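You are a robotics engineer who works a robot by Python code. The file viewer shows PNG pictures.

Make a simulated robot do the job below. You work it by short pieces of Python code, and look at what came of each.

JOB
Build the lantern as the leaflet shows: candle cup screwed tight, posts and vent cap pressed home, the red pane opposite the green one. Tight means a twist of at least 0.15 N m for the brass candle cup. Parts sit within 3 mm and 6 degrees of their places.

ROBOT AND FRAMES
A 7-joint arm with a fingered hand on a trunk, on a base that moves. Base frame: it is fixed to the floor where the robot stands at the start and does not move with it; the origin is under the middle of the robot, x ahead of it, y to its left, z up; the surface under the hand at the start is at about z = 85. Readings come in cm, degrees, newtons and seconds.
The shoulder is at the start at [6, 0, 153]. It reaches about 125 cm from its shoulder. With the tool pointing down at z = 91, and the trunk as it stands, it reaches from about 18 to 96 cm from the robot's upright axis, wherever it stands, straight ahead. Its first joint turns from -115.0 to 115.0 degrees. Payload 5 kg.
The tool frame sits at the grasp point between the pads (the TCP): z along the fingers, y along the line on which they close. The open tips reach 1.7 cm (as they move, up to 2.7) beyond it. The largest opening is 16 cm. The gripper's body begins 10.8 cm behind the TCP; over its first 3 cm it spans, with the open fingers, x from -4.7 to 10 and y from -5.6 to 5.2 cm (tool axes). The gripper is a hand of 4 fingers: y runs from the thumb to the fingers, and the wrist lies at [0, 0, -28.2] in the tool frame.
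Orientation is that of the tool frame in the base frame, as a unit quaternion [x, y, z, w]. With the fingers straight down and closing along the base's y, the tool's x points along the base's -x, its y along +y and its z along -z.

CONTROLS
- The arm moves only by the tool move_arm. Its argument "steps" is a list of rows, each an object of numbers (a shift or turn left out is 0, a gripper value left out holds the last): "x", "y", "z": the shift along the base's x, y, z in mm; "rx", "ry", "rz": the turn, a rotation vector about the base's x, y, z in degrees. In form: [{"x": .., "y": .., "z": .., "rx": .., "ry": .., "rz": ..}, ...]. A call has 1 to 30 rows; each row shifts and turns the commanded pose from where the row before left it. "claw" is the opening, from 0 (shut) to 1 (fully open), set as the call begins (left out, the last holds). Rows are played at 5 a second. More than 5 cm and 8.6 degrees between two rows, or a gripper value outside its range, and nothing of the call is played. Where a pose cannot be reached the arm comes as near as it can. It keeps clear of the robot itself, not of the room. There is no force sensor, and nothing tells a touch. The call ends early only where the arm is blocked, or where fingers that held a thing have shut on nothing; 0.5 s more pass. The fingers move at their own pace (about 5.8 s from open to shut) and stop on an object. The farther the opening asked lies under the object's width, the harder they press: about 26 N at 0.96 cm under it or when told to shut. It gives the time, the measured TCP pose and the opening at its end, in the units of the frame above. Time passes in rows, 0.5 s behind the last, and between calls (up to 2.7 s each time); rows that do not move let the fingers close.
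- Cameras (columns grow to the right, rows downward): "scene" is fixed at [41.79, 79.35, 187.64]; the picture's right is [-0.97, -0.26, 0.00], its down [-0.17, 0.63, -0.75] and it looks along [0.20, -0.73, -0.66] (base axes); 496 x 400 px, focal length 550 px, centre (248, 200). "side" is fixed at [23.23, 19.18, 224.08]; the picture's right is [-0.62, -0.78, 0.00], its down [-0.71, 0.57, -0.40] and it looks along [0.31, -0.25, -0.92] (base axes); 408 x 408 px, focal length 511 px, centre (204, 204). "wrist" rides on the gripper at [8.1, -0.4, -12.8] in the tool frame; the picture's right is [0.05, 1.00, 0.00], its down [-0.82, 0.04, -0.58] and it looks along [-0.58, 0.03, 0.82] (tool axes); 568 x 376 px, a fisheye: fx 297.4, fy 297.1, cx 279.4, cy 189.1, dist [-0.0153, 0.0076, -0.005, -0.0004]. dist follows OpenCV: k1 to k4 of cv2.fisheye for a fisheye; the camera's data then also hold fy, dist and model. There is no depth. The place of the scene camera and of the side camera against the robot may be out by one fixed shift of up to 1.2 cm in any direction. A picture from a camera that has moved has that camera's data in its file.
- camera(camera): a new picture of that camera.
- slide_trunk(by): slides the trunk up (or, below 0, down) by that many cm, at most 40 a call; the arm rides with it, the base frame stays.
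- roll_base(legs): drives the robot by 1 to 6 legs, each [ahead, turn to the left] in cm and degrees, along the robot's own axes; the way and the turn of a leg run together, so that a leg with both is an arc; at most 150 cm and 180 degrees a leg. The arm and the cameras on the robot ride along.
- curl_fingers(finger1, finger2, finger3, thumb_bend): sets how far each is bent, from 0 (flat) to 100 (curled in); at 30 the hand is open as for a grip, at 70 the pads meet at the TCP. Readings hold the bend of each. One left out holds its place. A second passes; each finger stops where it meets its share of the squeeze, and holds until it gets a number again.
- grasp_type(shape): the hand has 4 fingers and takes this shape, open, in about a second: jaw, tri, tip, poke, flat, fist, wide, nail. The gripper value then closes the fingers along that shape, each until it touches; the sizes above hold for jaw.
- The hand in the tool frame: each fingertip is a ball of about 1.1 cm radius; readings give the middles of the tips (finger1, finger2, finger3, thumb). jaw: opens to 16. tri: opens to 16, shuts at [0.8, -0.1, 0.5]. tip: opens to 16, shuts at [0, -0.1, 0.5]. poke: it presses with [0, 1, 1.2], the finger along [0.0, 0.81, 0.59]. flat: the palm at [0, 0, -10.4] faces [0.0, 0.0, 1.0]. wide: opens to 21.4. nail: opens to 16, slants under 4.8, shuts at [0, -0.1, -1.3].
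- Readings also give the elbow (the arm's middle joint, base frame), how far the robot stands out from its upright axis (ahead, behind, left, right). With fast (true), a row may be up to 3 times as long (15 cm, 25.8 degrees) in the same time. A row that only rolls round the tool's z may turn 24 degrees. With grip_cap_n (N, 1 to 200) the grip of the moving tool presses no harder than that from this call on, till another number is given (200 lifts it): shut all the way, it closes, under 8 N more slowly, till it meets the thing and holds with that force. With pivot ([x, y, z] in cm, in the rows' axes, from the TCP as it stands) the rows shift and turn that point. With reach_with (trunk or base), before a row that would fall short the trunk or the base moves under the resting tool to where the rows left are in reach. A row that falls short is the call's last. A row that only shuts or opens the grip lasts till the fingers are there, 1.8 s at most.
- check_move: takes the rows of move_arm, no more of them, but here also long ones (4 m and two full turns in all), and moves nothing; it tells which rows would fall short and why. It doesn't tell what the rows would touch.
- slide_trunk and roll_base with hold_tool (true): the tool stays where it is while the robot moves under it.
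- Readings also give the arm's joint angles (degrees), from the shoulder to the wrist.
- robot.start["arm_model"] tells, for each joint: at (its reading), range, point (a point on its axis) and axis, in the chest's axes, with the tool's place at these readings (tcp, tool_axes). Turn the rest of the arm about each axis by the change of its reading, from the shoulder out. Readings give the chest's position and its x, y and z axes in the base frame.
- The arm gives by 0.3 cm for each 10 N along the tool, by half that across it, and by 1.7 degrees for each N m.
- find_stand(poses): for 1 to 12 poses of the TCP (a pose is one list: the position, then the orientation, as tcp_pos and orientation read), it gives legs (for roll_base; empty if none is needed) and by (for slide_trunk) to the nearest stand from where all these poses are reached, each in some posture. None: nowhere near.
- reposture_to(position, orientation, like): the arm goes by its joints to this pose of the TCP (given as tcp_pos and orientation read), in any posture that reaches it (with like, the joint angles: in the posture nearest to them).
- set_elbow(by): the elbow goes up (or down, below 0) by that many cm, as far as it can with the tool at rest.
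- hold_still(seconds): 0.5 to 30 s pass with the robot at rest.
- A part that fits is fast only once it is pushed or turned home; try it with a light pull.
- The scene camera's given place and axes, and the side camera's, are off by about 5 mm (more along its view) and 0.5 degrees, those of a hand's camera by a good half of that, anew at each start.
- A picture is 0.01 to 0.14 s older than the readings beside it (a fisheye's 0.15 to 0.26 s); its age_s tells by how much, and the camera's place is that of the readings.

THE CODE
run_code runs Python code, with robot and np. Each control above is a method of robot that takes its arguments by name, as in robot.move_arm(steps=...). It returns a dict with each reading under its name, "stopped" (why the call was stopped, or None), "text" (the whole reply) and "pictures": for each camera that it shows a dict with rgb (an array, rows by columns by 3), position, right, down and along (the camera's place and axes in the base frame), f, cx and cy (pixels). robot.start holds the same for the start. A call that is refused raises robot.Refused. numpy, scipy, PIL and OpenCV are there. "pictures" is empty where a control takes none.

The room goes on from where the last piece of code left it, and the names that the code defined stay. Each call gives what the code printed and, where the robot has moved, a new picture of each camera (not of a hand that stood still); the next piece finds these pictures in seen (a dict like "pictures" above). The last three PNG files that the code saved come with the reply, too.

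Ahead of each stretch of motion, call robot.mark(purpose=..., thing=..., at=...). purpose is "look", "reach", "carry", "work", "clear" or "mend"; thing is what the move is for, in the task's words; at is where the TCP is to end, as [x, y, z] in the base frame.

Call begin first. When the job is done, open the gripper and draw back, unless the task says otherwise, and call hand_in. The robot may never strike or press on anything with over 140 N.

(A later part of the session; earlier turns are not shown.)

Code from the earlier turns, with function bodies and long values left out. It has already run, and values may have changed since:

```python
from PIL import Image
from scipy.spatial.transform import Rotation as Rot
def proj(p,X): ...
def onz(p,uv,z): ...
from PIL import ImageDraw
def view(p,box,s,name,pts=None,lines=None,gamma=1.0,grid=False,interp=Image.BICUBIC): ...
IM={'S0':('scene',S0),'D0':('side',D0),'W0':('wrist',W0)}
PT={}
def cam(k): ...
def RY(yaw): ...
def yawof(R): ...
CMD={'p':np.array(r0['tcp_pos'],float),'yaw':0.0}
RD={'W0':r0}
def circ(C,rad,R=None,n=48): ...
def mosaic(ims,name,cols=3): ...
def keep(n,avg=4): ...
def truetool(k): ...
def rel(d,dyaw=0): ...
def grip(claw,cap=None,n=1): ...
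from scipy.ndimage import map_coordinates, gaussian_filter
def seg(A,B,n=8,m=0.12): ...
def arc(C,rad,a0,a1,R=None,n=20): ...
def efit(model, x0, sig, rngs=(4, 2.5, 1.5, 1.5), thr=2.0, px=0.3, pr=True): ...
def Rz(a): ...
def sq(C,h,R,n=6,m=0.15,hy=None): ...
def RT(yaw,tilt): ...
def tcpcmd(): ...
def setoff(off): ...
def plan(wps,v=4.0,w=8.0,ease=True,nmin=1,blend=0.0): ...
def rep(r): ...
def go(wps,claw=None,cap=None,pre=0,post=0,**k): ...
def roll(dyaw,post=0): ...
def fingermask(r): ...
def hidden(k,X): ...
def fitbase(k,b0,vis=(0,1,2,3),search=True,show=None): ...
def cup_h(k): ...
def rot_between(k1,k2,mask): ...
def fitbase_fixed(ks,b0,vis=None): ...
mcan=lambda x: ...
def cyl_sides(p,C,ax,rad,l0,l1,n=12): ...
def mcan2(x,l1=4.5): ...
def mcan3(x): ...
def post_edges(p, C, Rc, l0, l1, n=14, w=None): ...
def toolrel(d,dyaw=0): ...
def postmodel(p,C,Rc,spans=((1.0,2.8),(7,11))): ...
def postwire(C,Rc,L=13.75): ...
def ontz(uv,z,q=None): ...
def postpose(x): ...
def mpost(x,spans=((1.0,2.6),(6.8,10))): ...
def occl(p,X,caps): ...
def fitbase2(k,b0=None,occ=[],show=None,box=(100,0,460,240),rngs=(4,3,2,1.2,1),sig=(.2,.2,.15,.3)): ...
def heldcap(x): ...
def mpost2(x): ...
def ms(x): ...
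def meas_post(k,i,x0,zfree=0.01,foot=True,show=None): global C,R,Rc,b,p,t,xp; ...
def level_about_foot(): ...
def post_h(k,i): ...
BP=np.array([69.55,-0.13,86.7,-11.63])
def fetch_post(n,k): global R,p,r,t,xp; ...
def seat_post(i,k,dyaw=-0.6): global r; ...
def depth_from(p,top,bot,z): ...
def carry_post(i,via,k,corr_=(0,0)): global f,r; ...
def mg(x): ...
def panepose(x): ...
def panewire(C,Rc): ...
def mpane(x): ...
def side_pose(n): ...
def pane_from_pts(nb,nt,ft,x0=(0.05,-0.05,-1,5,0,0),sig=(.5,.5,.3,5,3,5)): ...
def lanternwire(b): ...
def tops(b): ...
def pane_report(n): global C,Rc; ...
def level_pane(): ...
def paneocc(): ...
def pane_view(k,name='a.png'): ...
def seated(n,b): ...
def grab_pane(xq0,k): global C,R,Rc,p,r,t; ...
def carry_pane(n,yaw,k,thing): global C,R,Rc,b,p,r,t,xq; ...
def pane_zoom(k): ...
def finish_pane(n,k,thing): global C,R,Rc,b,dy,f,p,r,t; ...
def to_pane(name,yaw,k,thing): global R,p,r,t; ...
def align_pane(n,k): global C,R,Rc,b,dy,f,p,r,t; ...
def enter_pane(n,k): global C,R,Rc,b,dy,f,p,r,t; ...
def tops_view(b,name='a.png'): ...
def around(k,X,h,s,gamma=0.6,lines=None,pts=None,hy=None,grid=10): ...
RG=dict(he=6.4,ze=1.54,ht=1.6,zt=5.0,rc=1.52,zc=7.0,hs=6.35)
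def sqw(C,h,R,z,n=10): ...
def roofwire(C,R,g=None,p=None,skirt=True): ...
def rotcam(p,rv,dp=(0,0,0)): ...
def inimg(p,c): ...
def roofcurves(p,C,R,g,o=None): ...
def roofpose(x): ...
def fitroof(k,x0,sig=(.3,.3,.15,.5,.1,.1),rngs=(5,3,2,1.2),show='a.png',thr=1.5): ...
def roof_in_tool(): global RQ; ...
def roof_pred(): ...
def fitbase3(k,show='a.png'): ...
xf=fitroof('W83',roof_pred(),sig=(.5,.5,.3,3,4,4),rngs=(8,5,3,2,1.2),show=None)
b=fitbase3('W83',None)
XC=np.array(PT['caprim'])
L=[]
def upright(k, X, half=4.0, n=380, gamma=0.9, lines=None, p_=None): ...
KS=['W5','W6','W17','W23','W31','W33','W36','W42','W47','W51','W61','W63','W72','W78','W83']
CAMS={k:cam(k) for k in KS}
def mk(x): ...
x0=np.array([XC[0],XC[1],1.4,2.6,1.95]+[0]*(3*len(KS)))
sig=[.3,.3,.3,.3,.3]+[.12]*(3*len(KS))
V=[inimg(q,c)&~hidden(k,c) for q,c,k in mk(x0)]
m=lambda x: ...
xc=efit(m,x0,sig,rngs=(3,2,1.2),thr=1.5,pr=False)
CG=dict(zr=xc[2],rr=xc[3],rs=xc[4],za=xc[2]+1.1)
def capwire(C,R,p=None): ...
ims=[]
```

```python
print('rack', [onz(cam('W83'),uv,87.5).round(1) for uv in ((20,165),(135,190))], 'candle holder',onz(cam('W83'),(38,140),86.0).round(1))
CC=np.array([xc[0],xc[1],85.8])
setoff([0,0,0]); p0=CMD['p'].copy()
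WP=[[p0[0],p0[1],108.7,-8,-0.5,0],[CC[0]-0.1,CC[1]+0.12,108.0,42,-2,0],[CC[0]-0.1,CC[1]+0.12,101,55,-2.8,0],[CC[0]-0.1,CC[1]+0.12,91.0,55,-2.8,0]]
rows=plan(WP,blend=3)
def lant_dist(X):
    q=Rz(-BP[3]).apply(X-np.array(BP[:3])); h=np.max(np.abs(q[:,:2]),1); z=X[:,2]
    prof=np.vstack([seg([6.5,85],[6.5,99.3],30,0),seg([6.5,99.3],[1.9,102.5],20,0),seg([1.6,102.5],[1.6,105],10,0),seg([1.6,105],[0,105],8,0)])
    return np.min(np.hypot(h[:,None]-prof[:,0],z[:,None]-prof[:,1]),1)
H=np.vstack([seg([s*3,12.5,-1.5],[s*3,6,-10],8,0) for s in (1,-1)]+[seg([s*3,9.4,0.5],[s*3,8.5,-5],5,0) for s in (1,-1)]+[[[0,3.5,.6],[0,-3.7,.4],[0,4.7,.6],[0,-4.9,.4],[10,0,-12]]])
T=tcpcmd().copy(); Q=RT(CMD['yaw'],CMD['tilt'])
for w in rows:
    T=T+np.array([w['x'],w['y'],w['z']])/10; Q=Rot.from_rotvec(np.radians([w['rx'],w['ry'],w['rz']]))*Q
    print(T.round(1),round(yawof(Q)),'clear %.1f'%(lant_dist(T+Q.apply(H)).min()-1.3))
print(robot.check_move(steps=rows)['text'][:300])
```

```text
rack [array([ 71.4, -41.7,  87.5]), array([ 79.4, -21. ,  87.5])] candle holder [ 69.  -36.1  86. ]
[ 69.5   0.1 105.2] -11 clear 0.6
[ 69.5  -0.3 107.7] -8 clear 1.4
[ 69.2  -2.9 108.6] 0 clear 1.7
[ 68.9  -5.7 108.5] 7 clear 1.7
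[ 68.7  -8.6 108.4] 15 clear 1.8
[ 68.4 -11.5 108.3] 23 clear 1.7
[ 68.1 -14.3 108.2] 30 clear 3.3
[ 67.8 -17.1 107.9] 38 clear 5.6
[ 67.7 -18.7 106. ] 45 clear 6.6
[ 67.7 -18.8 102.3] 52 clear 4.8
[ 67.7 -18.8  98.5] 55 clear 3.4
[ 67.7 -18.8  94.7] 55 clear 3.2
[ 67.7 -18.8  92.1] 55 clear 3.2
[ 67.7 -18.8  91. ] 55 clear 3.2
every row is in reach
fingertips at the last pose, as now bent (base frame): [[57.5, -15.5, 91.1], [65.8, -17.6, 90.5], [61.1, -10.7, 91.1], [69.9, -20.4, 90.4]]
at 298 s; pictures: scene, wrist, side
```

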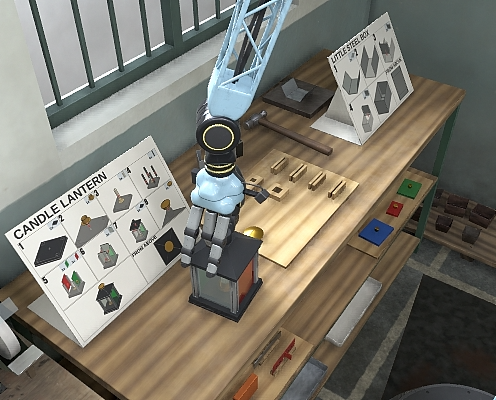

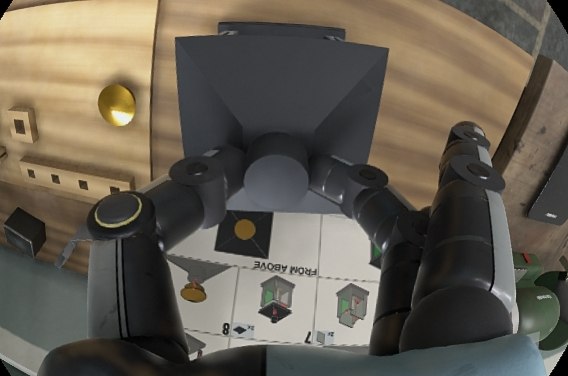

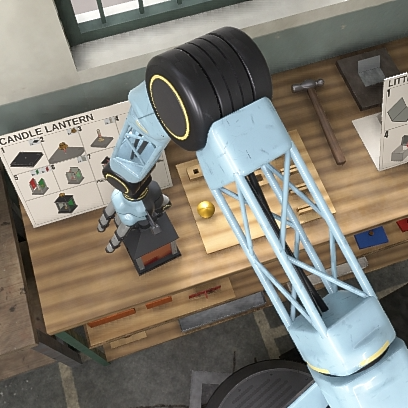

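```python
robot.mark(purpose='clear',thing='roof',at=[p0[0],p0[1],109.5])
r=grip(0.33)
p=keep(84); t,R=truetool('W84')
xf=fitroof('W84',xf,sig=(.5,.5,.3,3,4,4),rngs=(8,5,3,2,1.2),show=None); b=fitbase3('W84',None); print('roof-base',xf[:4]-b-[0.19,-0.06,0,0]); ROOF=xf.copy()
assert r['tcp_pos'][2]<104.6 and abs(xf[4])<1.5 and abs(xf[5])<1.5
robot.mark(purpose='reach',thing='vent cap',at=[CC[0],CC[1],88.1])
WP[0][2]=109.5; WP[1][2]=108.5
r=go(WP,claw=0.44,blend=3,post=2)
p=keep(85); t,R=truetool('W85')
def cappose(x): 
    Rk=Rot.from_rotvec(np.radians([x[3],x[4],0])); return np.array(x[:3])-Rk.apply([0,0,CG['zr']]),Rk   # x[:3] = rim centre
def fitcap(k,x0,sig=(.3,.3,.2,.1,.1),rngs=(6,4,2,1.2),show='a.png',half=55,s=8):
    p=cam(k); t,R=truetool(k); y=yawof(R)
    m=lambda x:[(p,arc(x[:3],CG['rr'],y+a-half,y+a+half,cappose(x)[1],24),0) for a in (0,180)]
    x=efit(m,x0,sig,rngs=rngs); u,v=np.ravel(proj(p,x[:3]))
    if show: view(p,(u-80,v-65,u+80,v+65),s,show,gamma=0.7,grid=10,lines=capwire(*cappose(x),p),pts=[u for e in efit.E for u in e[0][e[2]]])
    print('rim in tool',R.inv().apply(x[:3]-t),'level frame',RY(y).inv().apply(x[:3]-t)); return x
xk=fitcap('W85',[CC[0],CC[1],85.8+CG['zr'],0,0],half=70)
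```

```text
t=299.4 tcp [ 69.56  -0.03 103.99] err [ 0.044 -0.092 -0.138] yawcmd -12.00 roterr [-0.18   0.05   0.294] gap 5.32 stopped None
   tips [[3.05, 12.27, -1.3], [-0.01, 3.79, 0.61], [-2.99, 12.34, -1.42], [-0.01, -3.92, 0.45]] j [8.3, 60.2, 9.4, 102.3, -23.5, 19.4, -59.6]
stated-cam minus tcp-cam [-0.018  0.066 -0.031]
fit [ 69.451  -0.138  98.142 -11.433  -0.059  -0.114] sd [0.006 0.006 0.01  0.077 0.062 0.057] n 71 medpx 0.13
fit [ 69.248  -0.075  86.659 -11.51 ] sd [0.009 0.019 0.057 0.122] n 34 medpx 0.13
roof-base [ 0.012 -0.003 11.484  0.077]
t=302.8 tcp [ 67.64 -18.98  90.89] err [-0.028 -0.167 -0.11 ] yawcmd 55.00 roterr [-0.001 -0.167  0.024] gap 6.98 stopped None
   tips [[2.98, 12.37, -1.52], [-0.02, 4.57, 0.57], [-3.01, 12.28, -1.27], [-0.02, -4.63, 0.39]] j [33.8, 77.5, 20.8, 89.5, -50.8, 25.7, -125.2]
stated-cam minus tcp-cam [-0.128 -0.075 -0.01 ]
fit [ 67.786 -18.873  87.406  -0.022  -0.004] sd [0.008 0.011 0.024 0.101 0.098] n 48 medpx 0.08
rim in tool [-0.169 -0.225  3.476] level frame [-0.174 -0.061  3.483]
at 303 s; pictures: scene, wrist, side, a.png
```

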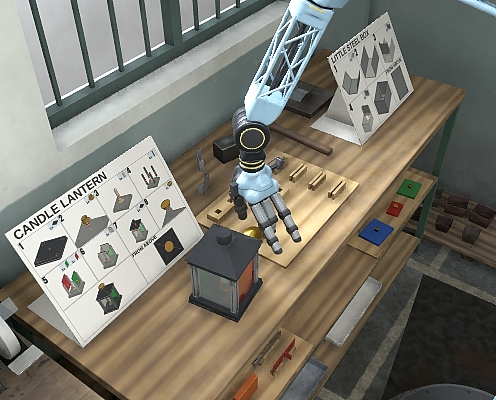

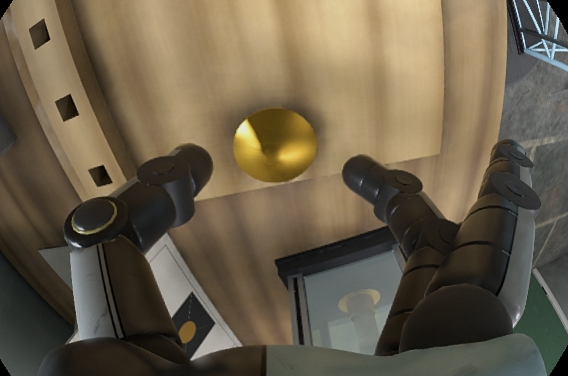

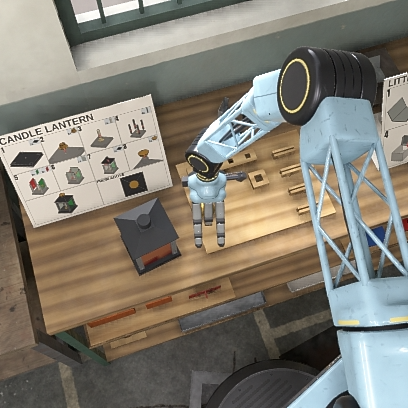

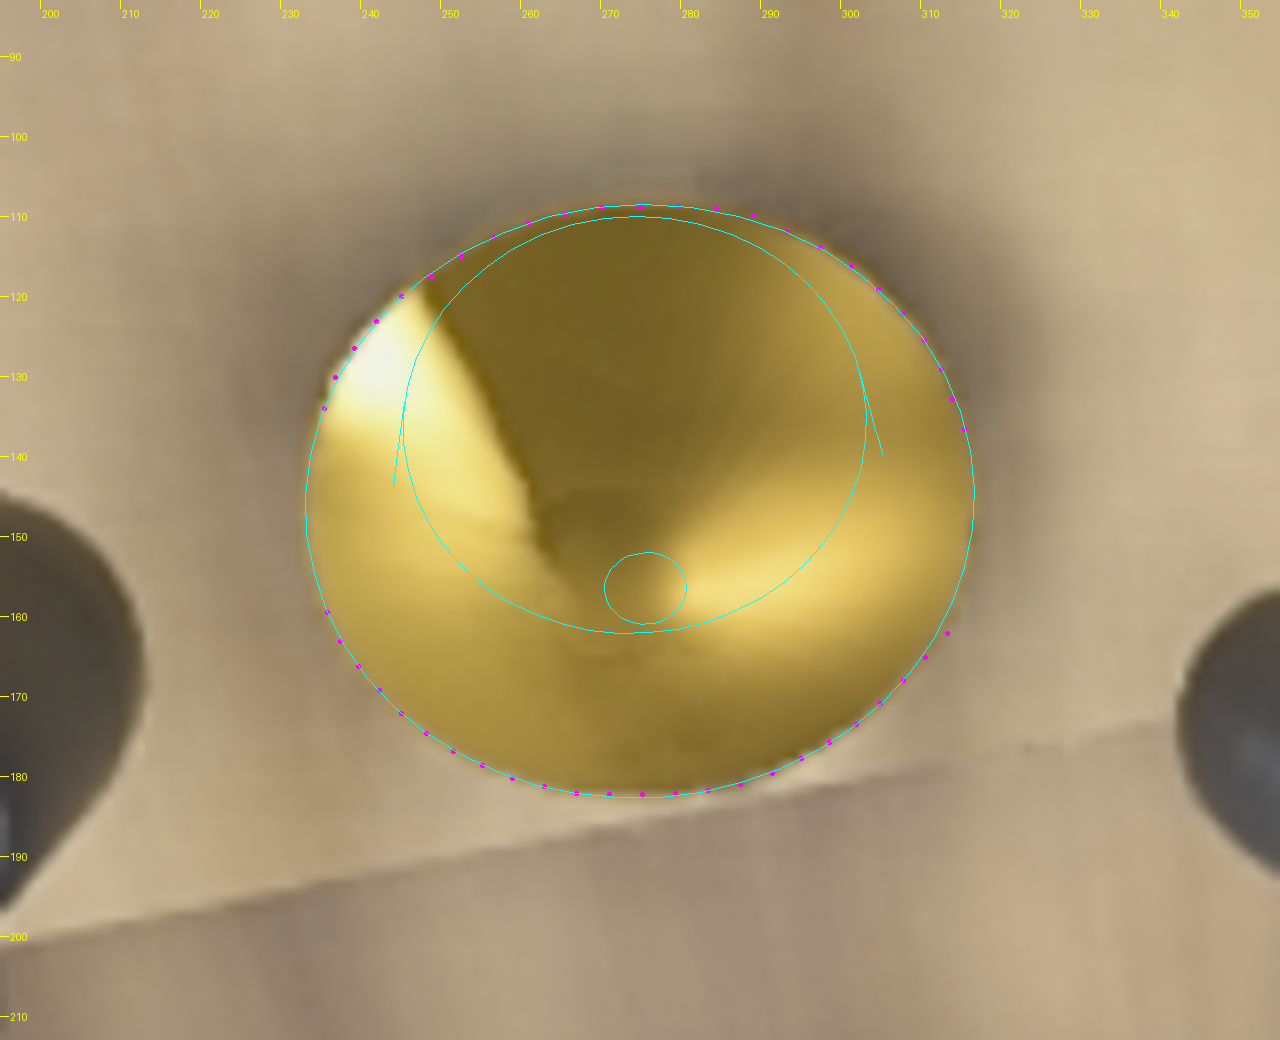

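```python
r=go(toolrel((-0.17,0.0,2.75)),v=1.5,claw=0.39,post=1)
p=keep(86); t,R=truetool('W86'); xk=fitcap('W86',xk,half=70)
# fingertip balls from their outlines
def fitball(k,c0,rad,a0,a1):
    p=cam(k); t,R=truetool(k)
    def m(x):
        C=t+R.apply(x[:3]); a=C-p['position']; D=np.linalg.norm(a); a/=D; e1=p['right']-a*(a@p['right']); e1/=np.linalg.norm(e1); e2=np.cross(a,e1); th=np.radians(np.linspace(a0,a1,16))[:,None]
        return [(p,C-a*x[3]**2/D+x[3]*np.sqrt(1-x[3]**2/D**2)*(np.cos(th)*e1+np.sin(th)*e2),0)]
    x=efit(m,list(c0)+[rad],(.03,.2,.2,.1),rngs=(4,2,1.2)); return x,m(x)[0][1]
tips_=np.array([v for k_,v in r.items() if 'tip' in k_ and k_!='text'][0]); print(tips_)
bt,c1=fitball('W86',[0,*tips_[3][1:]],1.2,-110,35); bf,c2=fitball('W86',[0,*tips_[1][1:]],1.05,135,280)
Lv=RY(yawof(R)).inv()*R; print('balls, level frame',Lv.apply(bt[:3]),Lv.apply(bf[:3]))
view(p,(160,100,400,240),6,'b.png',gamma=0.6,lines=[c1,c2]+capwire(*cappose(xk),p))
```

```text
t=304.1 tcp [ 67.68 -18.94  88.21] err [-0.085 -0.266 -0.04 ] yawcmd 55.00 roterr [-0.001 -0.167  0.024] gap 6.21 stopped None
   tips [[2.98, 12.51, -1.57], [-0.07, 4.05, 0.64], [-2.98, 12.06, -1.08], [0.02, -4.38, 0.43]] j [33.2, 80.4, 20.1, 87.0, -51.2, 24.9, -125.2]
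stated-cam minus tcp-cam [-0.018 -0.025  0.04 ]
fit [ 67.738 -18.933  87.412  -0.072  -0.014] sd [0.007 0.012 0.02  0.113 0.097] n 47 medpx 0.18
rim in tool [-0.032 -0.074  0.798] level frame [-0.033 -0.036  0.801]
[[ 2.98 12.51 -1.57]
 [-0.07  4.05  0.64]
 [-2.98 12.06 -1.08]
 [ 0.02 -4.38  0.43]]
fit [ 0.005 -4.354  0.644  1.213] sd [0.03  0.02  0.061 0.017] n 15 medpx 0.24
fit [0.002 4.034 0.724 1.011] sd [0.029 0.032 0.055 0.026] n 16 medpx 0.26
balls, level frame [ 0.004 -4.319  0.846] [0.001 4.064 0.536]
at 304 s; pictures: scene, wrist, side, a.png, b.png
```

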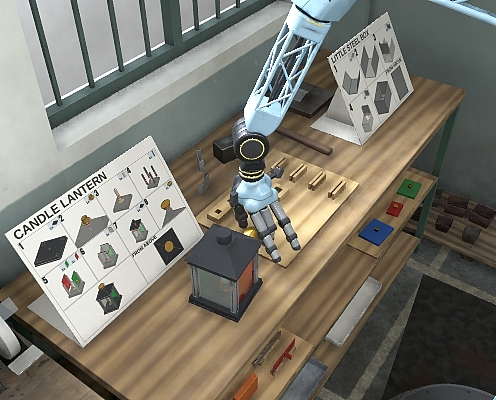

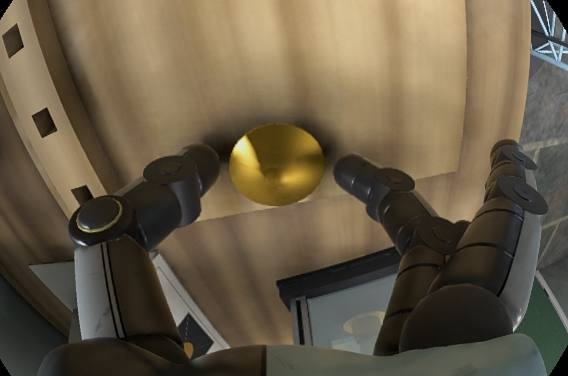

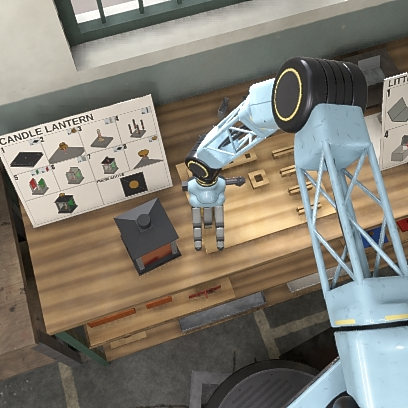

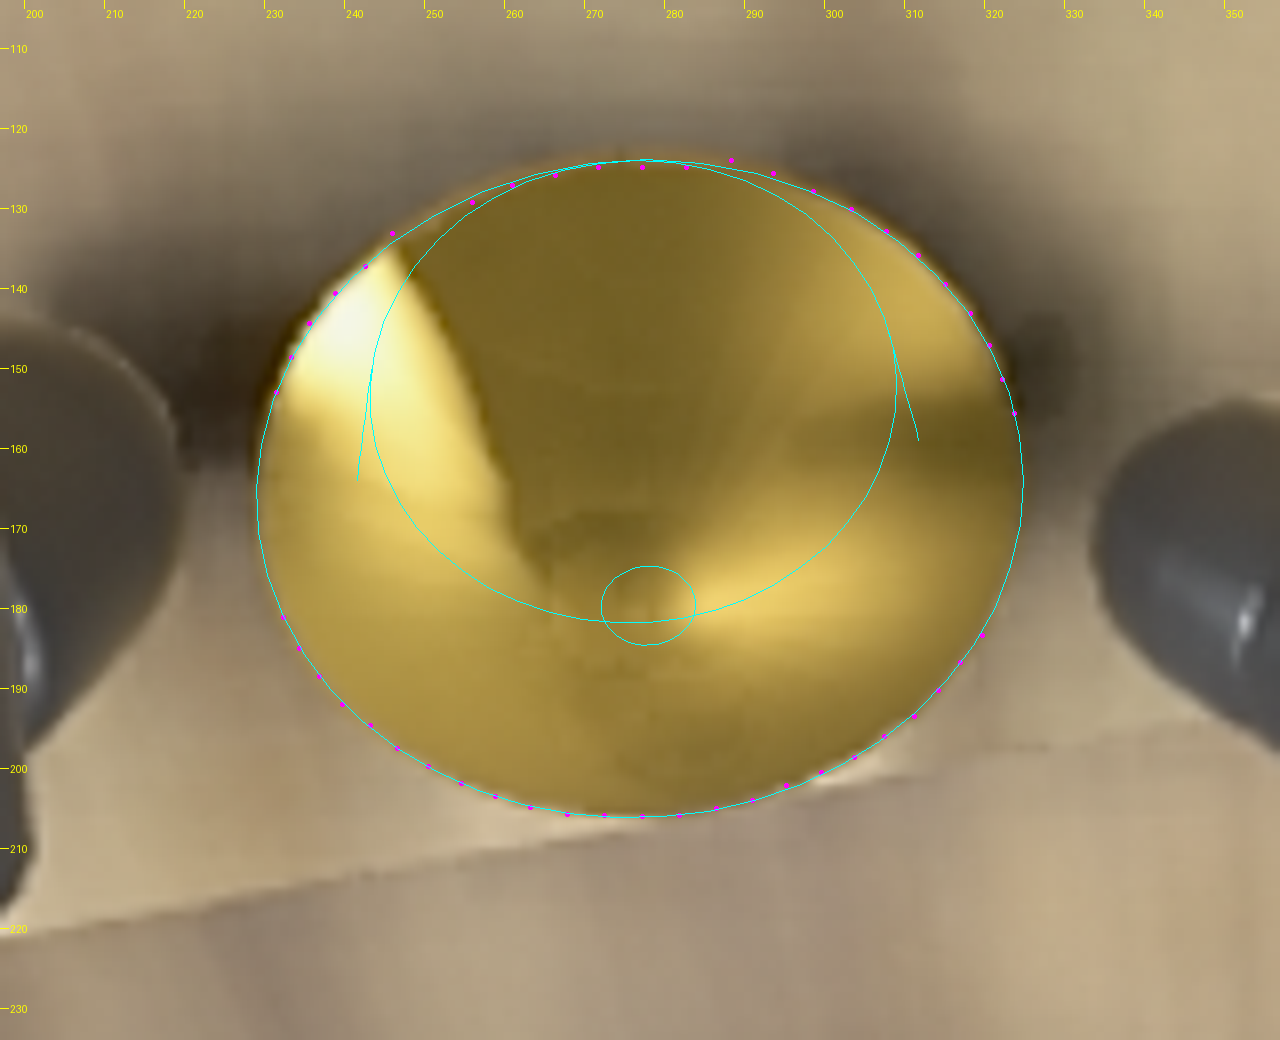

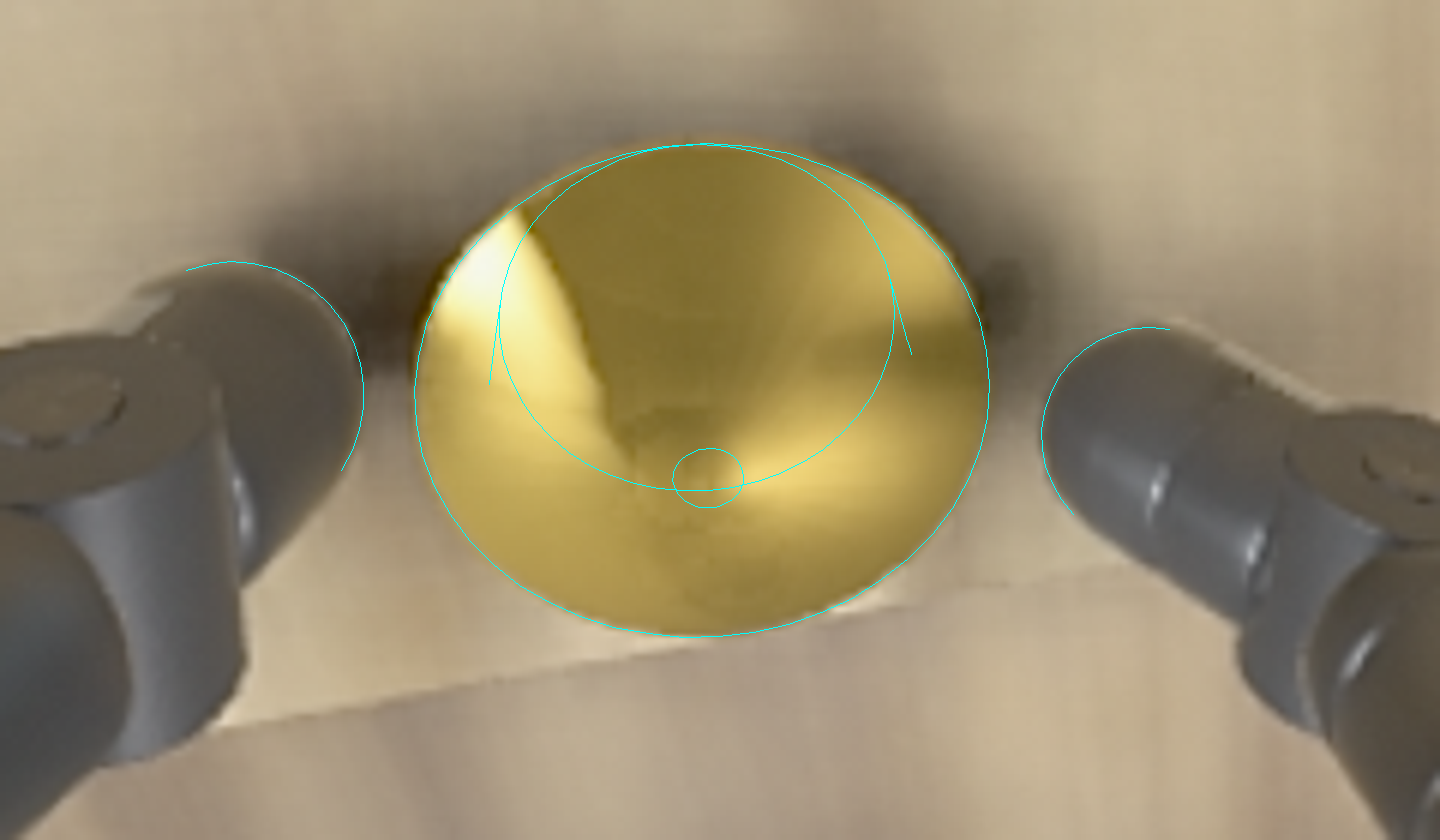

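```python
r=go(toolrel((-0.03,0.04,0.1))+[-2.4,0],claw=0.0,cap=8,post=5)
p=keep(87); t,R=truetool('W87'); xk=fitcap('W87',xk,sig=(.3,.3,.2,2,2),half=62)
```

```text
t=305.7 tcp [ 67.57 -19.04  87.97] err [-0.18  -0.414 -0.18 ] yawcmd 55.00 roterr [-0.23   0.051  0.031] gap 4.75 stopped None
   tips [[2.97, 11.18, -0.34], [-0.03, 3.33, 0.68], [-3.0, 10.89, -0.27], [0.02, -3.71, 0.42]] j [32.4, 80.2, 19.3, 87.3, -51.6, 24.3, -124.2]
stated-cam minus tcp-cam [0.106 0.293 0.249]
fit [ 67.622 -19.109  87.415  -0.325   0.655] sd [0.011 0.02  0.041 0.378 0.35 ] n 48 medpx 0.15
rim in tool [ 0.015 -0.087  0.545] level frame [ 0.017 -0.066  0.548]
at 306 s; pictures: scene, wrist, side, a.png
```

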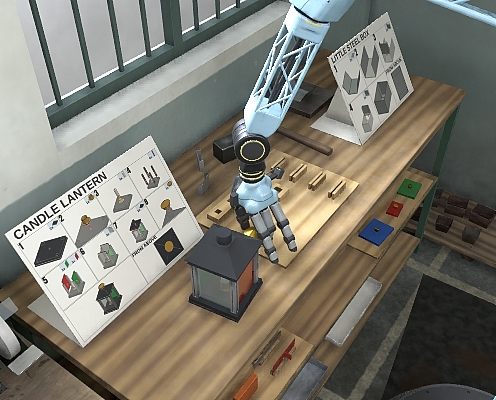

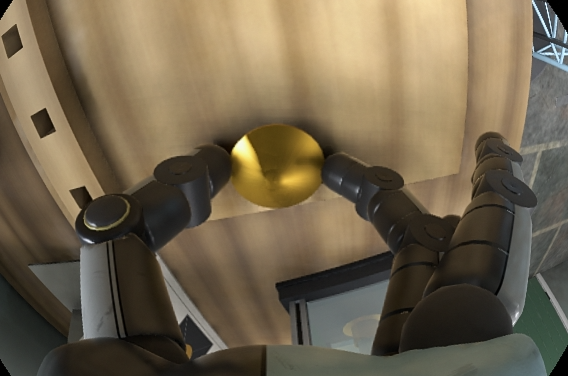

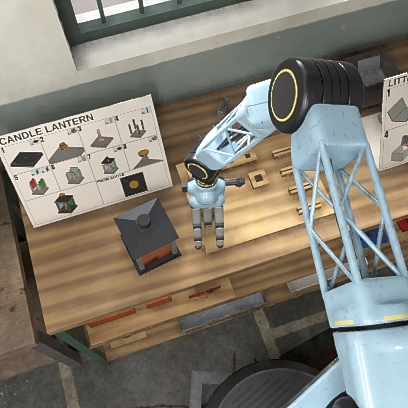

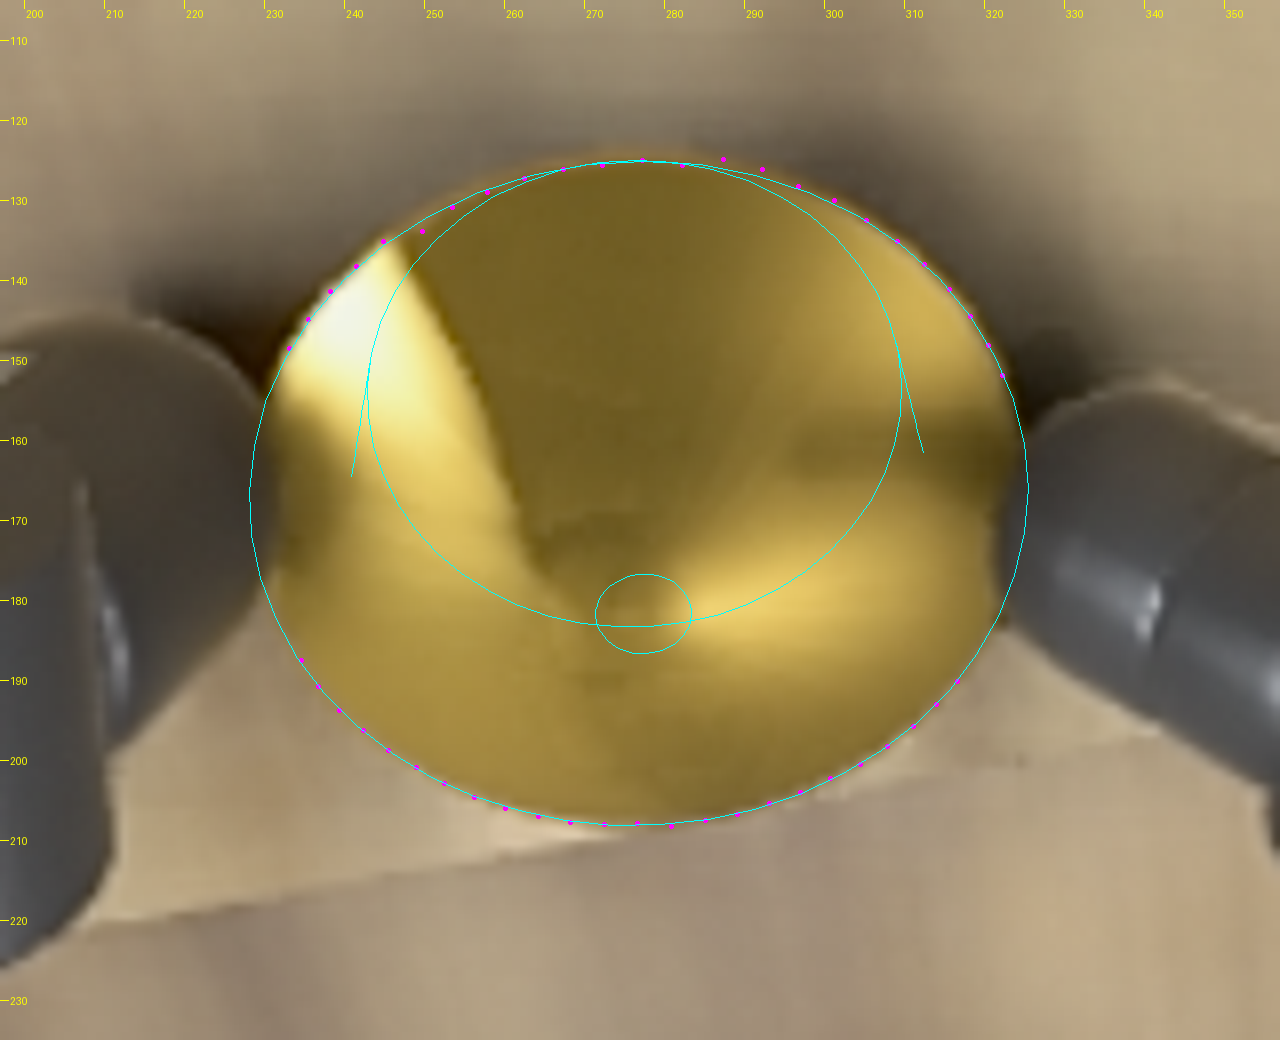

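```python
def cap_in_tool():
    global KQ
    C,Rk=cappose(xk); KQ=(R.inv().apply(xk[:3]-t),R.inv().apply(Rk.apply([0,0,1]))); print('cap axis in tool (deg)',np.degrees(KQ[1][:2]))
def cap_pred():
    z=R.apply(KQ[1]); return [*(t+R.apply(KQ[0])),*np.degrees(np.cross([0,0,1],z)[:2])]
cap_in_tool()
CH=np.array([BP[0],BP[1],86.7+11.44+RG['zc']]); print(CH)
robot.mark(purpose='carry',thing='vent cap',at=[CH[0],CH[1],CH[2]+1.0])
r=go(rel((0,0,1.5)),v=0.8,post=1)
p=keep(88); t,R=truetool('W88'); xk=fitcap('W88',cap_pred(),sig=(.3,.3,.2,4,4),half=62); cap_in_tool()
```

```text
cap axis in tool (deg) [-0.377  1.935]
[ 69.55  -0.13 105.18]
t=306.8 tcp [ 67.77 -18.86  89.4 ] err [ 0.02  -0.234 -0.25 ] yawcmd 55.00 roterr [-0.23   0.051  0.031] gap 4.75 stopped None
   tips [[2.96, 9.57, 0.45], [-0.03, 3.33, 0.68], [-3.03, 9.6, 0.38], [0.02, -3.71, 0.42]] j [32.6, 78.7, 19.7, 88.5, -51.3, 24.6, -124.1]
stated-cam minus tcp-cam [-0.234 -0.017  0.249]
fit [ 67.822 -18.898  88.829   0.104   0.457] sd [0.013 0.021 0.045 0.433 0.372] n 47 medpx 0.16
rim in tool [-0.002 -0.073  0.567] level frame [ 0.    -0.05   0.569]
cap axis in tool (deg) [0.048 1.836]
at 307 s; pictures: scene, wrist, side, a.png
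```

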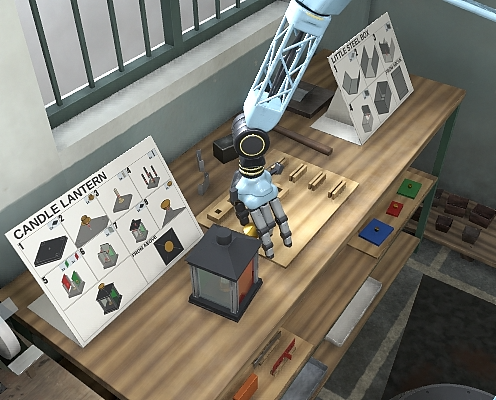

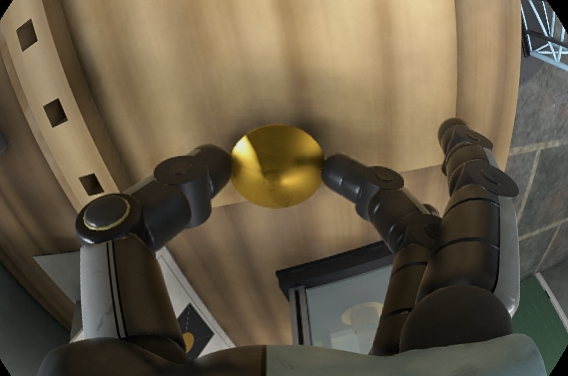

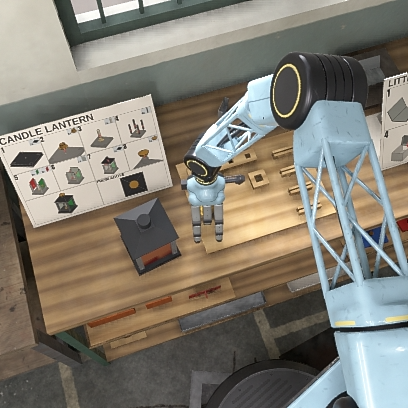

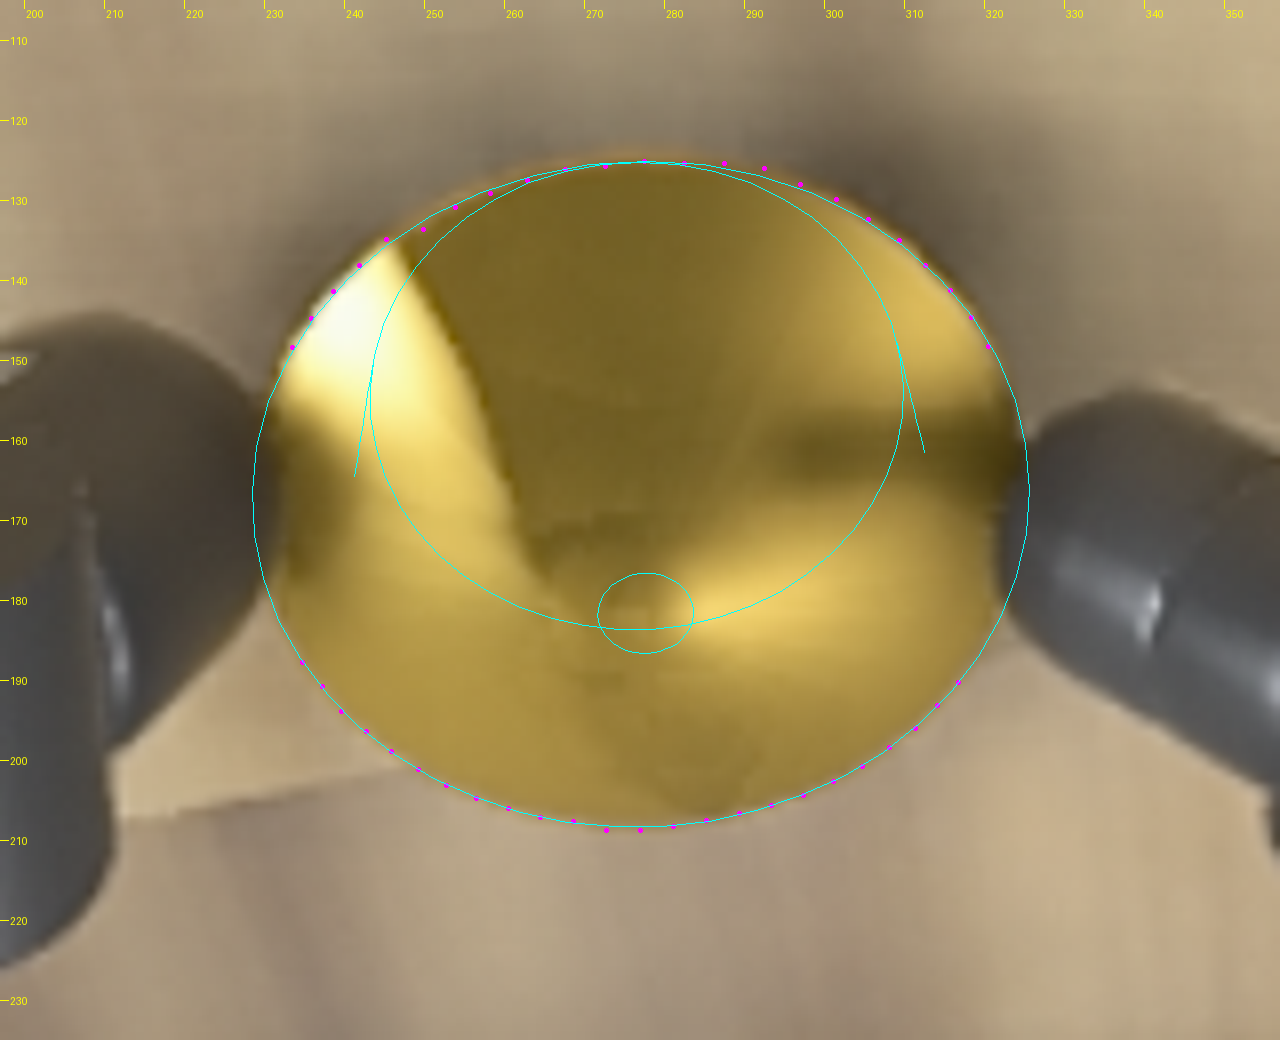

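```python
setoff(KQ[0]-KQ[1]*CG['zr']); p0=CMD['p'].copy(); print(CMD['off'],p0)
r=go([[p0[0],p0[1],108.0,55],[CH[0]-0.05,CH[1]+0.12,108.0,55],[CH[0]-0.05,CH[1]+0.12,106.2,55]],v=3.2,blend=6,post=3)
p=keep(89); t,R=truetool('W89'); xk=fitcap('W89',cap_pred(),sig=(.3,.3,.2,4,4),half=62); cap_in_tool()
def fitroof2(k,x0,sig=(.3,.3,.2,.5,.15,.15),rngs=(5,3,2,1.2),show='b.png'):
    p=cam(k); x0=np.array(x0,float)
    cur=lambda x:sq(roofpose(x)[0]+roofpose(x)[1].apply([0,0,RG['ze']]),RG['he'],roofpose(x)[1],30,0.03)
    def free(c):
        d=c-p['position']; q=p['position']+d*((xk[2]-p['position'][2])/d[:,2])[:,None]; return np.hypot(*(q-xk[:3])[:,:2].T)>2.95
    V=[inimg(p,c)&~hidden(k,c)&free(c) for c in cur(x0)]
    x=efit(lambda x:[(p,c[v],0) for c,v in zip(cur(x),V) if v.sum()>=3],x0,sig,rngs=rngs,thr=4)
    if show: view(p,(130,0,430,260),4.5,show,gamma=0.6,grid=10,lines=roofwire(*roofpose(x),p=p,skirt=False)+capwire(*cappose(xk))[:2],pts=[u for e in efit.E for u in e[0][e[2]]])
    return x
def cap_report():
    C,Rr=roofpose(xf); top=C+Rr.apply([0,0,RG['zc']]); f=cappose(xk)[0]-top; print('cap bottom - chimney top',f,'rim',xk[:3]-top,'tilt',xk[3:]-xf[4:]); return f
xf=fitroof2('W89',[BP[0],BP[1],98.14,BP[3],0,0]); f=cap_report()
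view(cam('S89'),(190,195,270,275),11,'c.png',gamma=0.7)
```

```text
[-0.003 -0.123  2.144] [ 67.779 -18.643  87.503]
t=310.3 tcp [ 69.5   -0.27 108.23] err [ 0.029 -0.277 -0.117] yawcmd 55.00 roterr [-0.024 -0.097 -0.076] gap 4.75 stopped None
   tips [[2.96, 9.57, 0.45], [-0.03, 3.33, 0.68], [-2.99, 9.44, 0.56], [0.02, -3.71, 0.42]] j [21.6, 59.6, 26.0, 103.0, -44.8, 30.2, -111.2]
stated-cam minus tcp-cam [-0.048  0.192 -0.035]
fit [ 69.555  -0.272 107.599   1.159   0.06 ] sd [0.012 0.02  0.043 0.417 0.366] n 48 medpx 0.16
rim in tool [-0.028 -0.085  0.63 ] level frame [-0.029 -0.059  0.633]
cap axis in tool (deg) [0.872 1.637]
fit [ 69.571  -0.078  98.129 -11.466  -0.037  -0.003] sd [0.004 0.006 0.015 0.048 0.126 0.148] n 73 medpx 0.07
cap bottom - chimney top [-0.017 -0.167  0.852] rim [-0.016 -0.199  2.429] tilt [1.196 0.063]
at 310 s; pictures: scene, wrist, side, a.png, b.png, c.png
```

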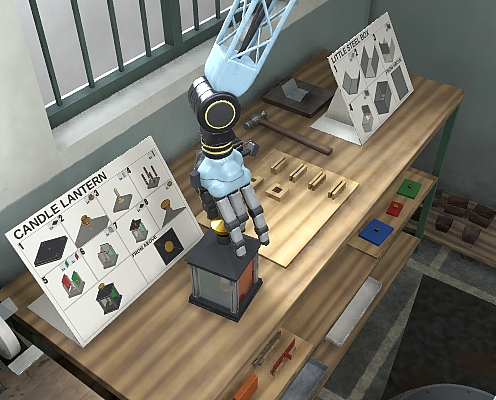

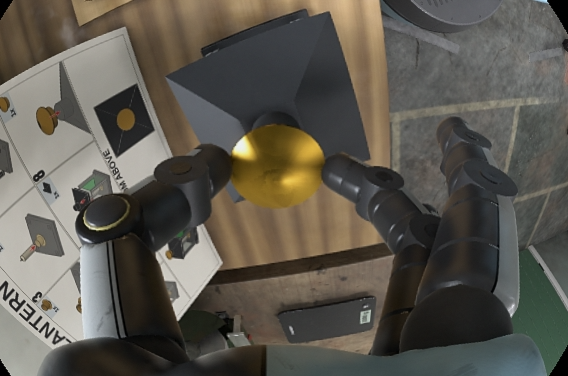

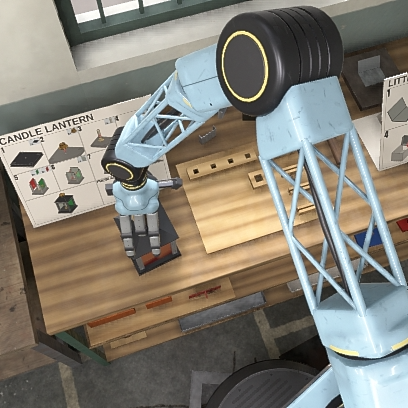

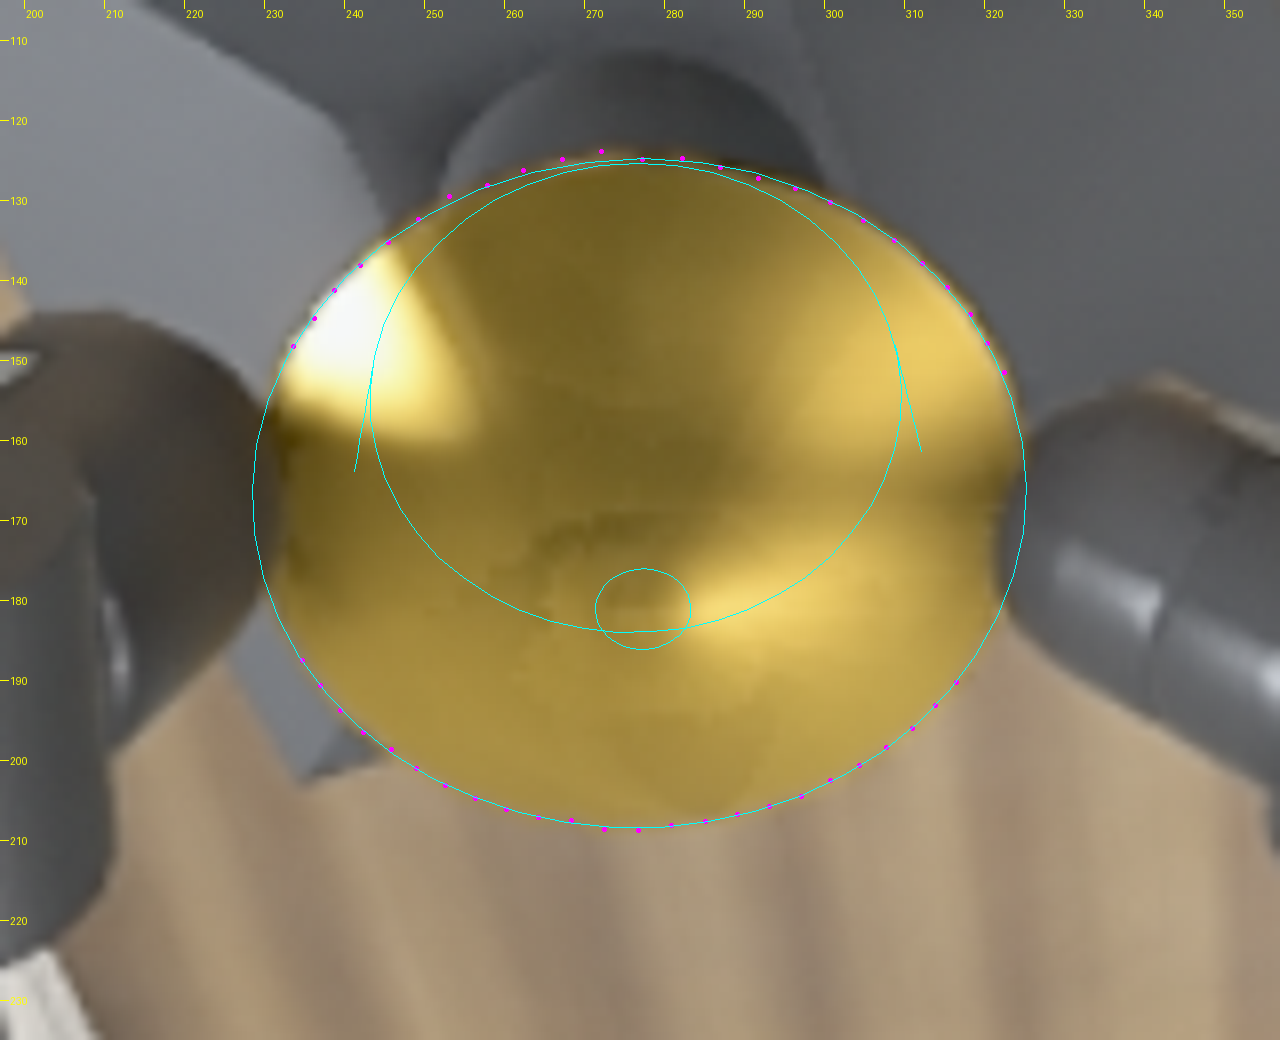

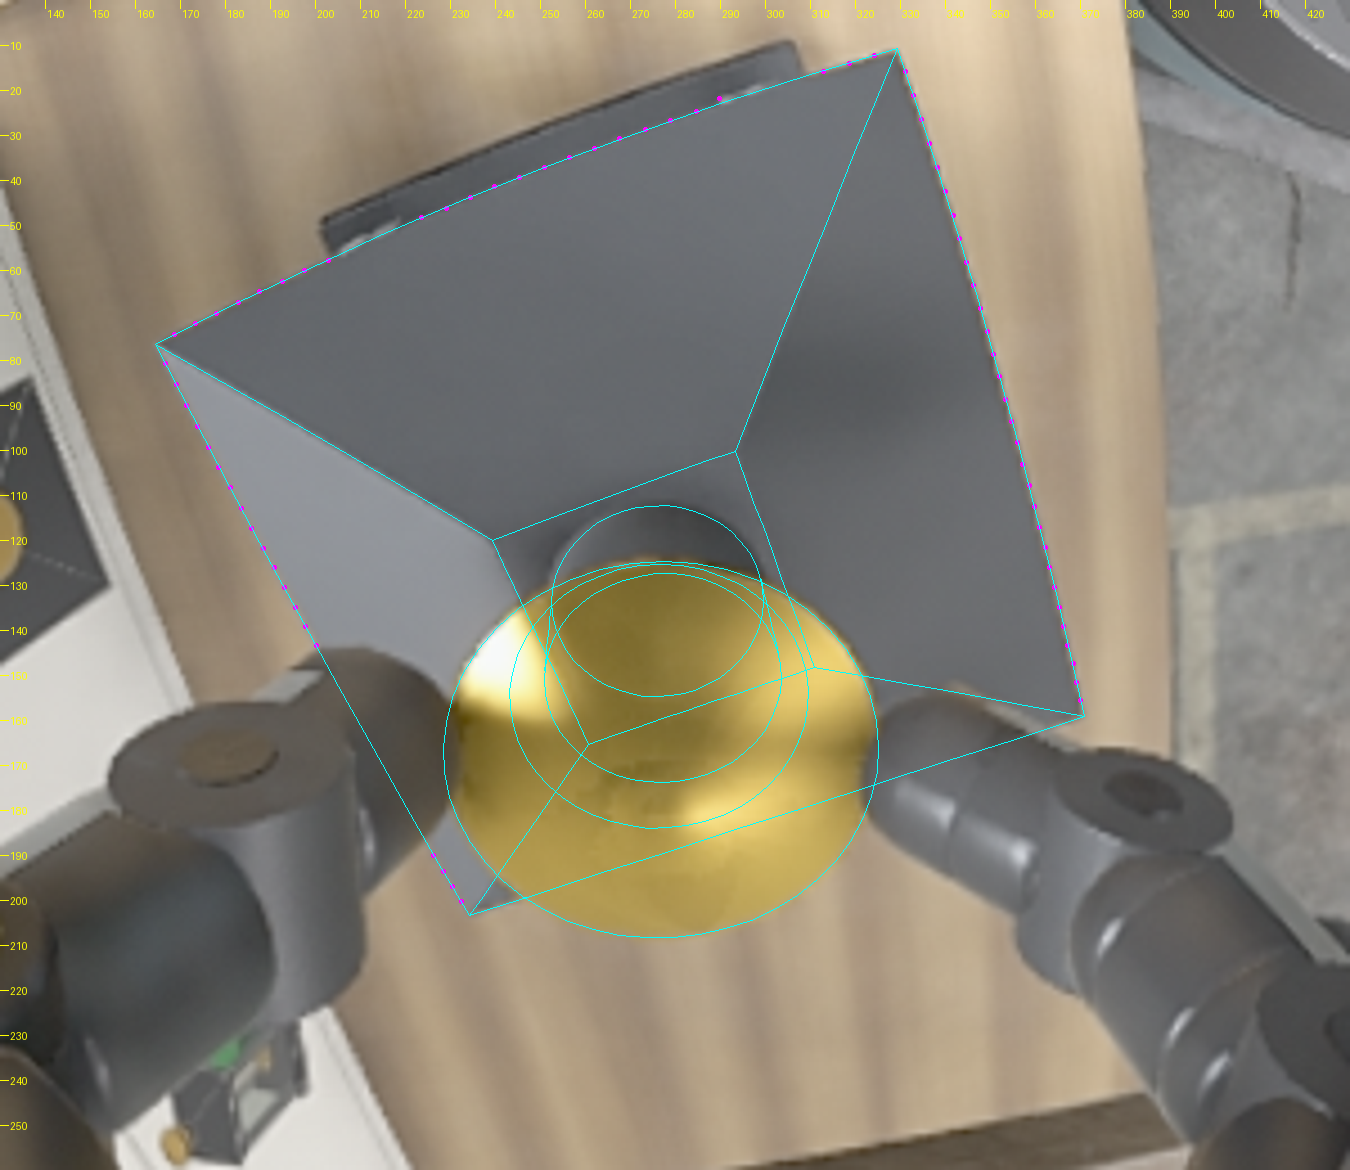

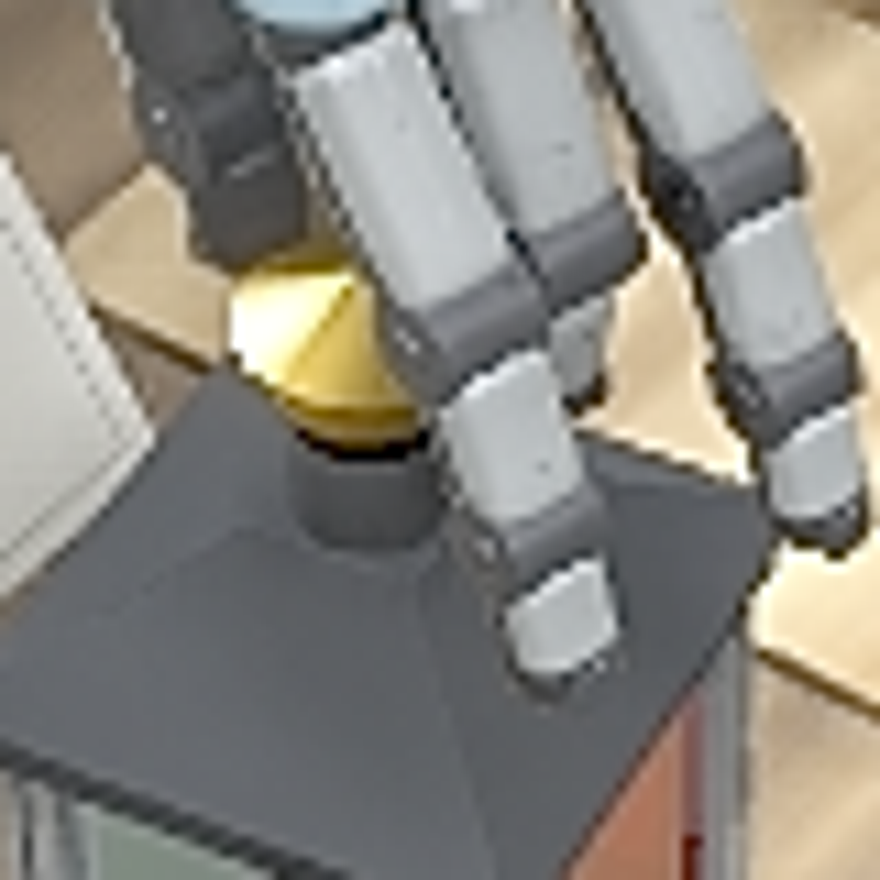

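```python
def meas(k,show=True):
    global p,t,R,xk,xf,f
    p=keep(k); t,R=truetool('W%d'%k); xk=fitcap('W%d'%k,cap_pred(),sig=(.3,.3,.3,4,4),half=62,show=None); cap_in_tool()
    xf=fitroof2('W%d'%k,[BP[0],BP[1],98.14,BP[3],0,0],show='b.png' if show else None); f=cap_report()
r=go(rel((0.02,0.12,-0.62))+[-2.0,0],v=0.4,post=2); meas(90)
```

```text
t=311.9 tcp [ 69.44  -0.02 107.6 ] err [-0.039 -0.155 -0.127] yawcmd 55.00 roterr [-0.197 -0.238 -0.075] gap 4.75 stopped None
   tips [[2.96, 9.57, 0.45], [-0.03, 3.33, 0.68], [-2.99, 9.44, 0.56], [0.02, -3.71, 0.42]] j [20.5, 59.7, 24.9, 103.3, -45.7, 28.9, -109.9]
stated-cam minus tcp-cam [-0.123 -0.048  0.076]
fit [ 69.509  -0.054 106.986   0.441  -0.242] sd [0.012 0.019 0.041 0.391 0.345] n 48 medpx 0.07
rim in tool [-0.022 -0.086  0.606] level frame [-0.021 -0.068  0.608]
cap axis in tool (deg) [0.563 1.597]
fit [ 69.525  -0.075  98.068 -11.518  -0.084   0.003] sd [0.004 0.005 0.014 0.045 0.119 0.136] n 79 medpx 0.08
cap bottom - chimney top [-0.01   0.023  0.3  ] rim [-0.016  0.011  1.878] tilt [ 0.525 -0.245]
at 312 s; pictures: scene, wrist, side, b.png
```

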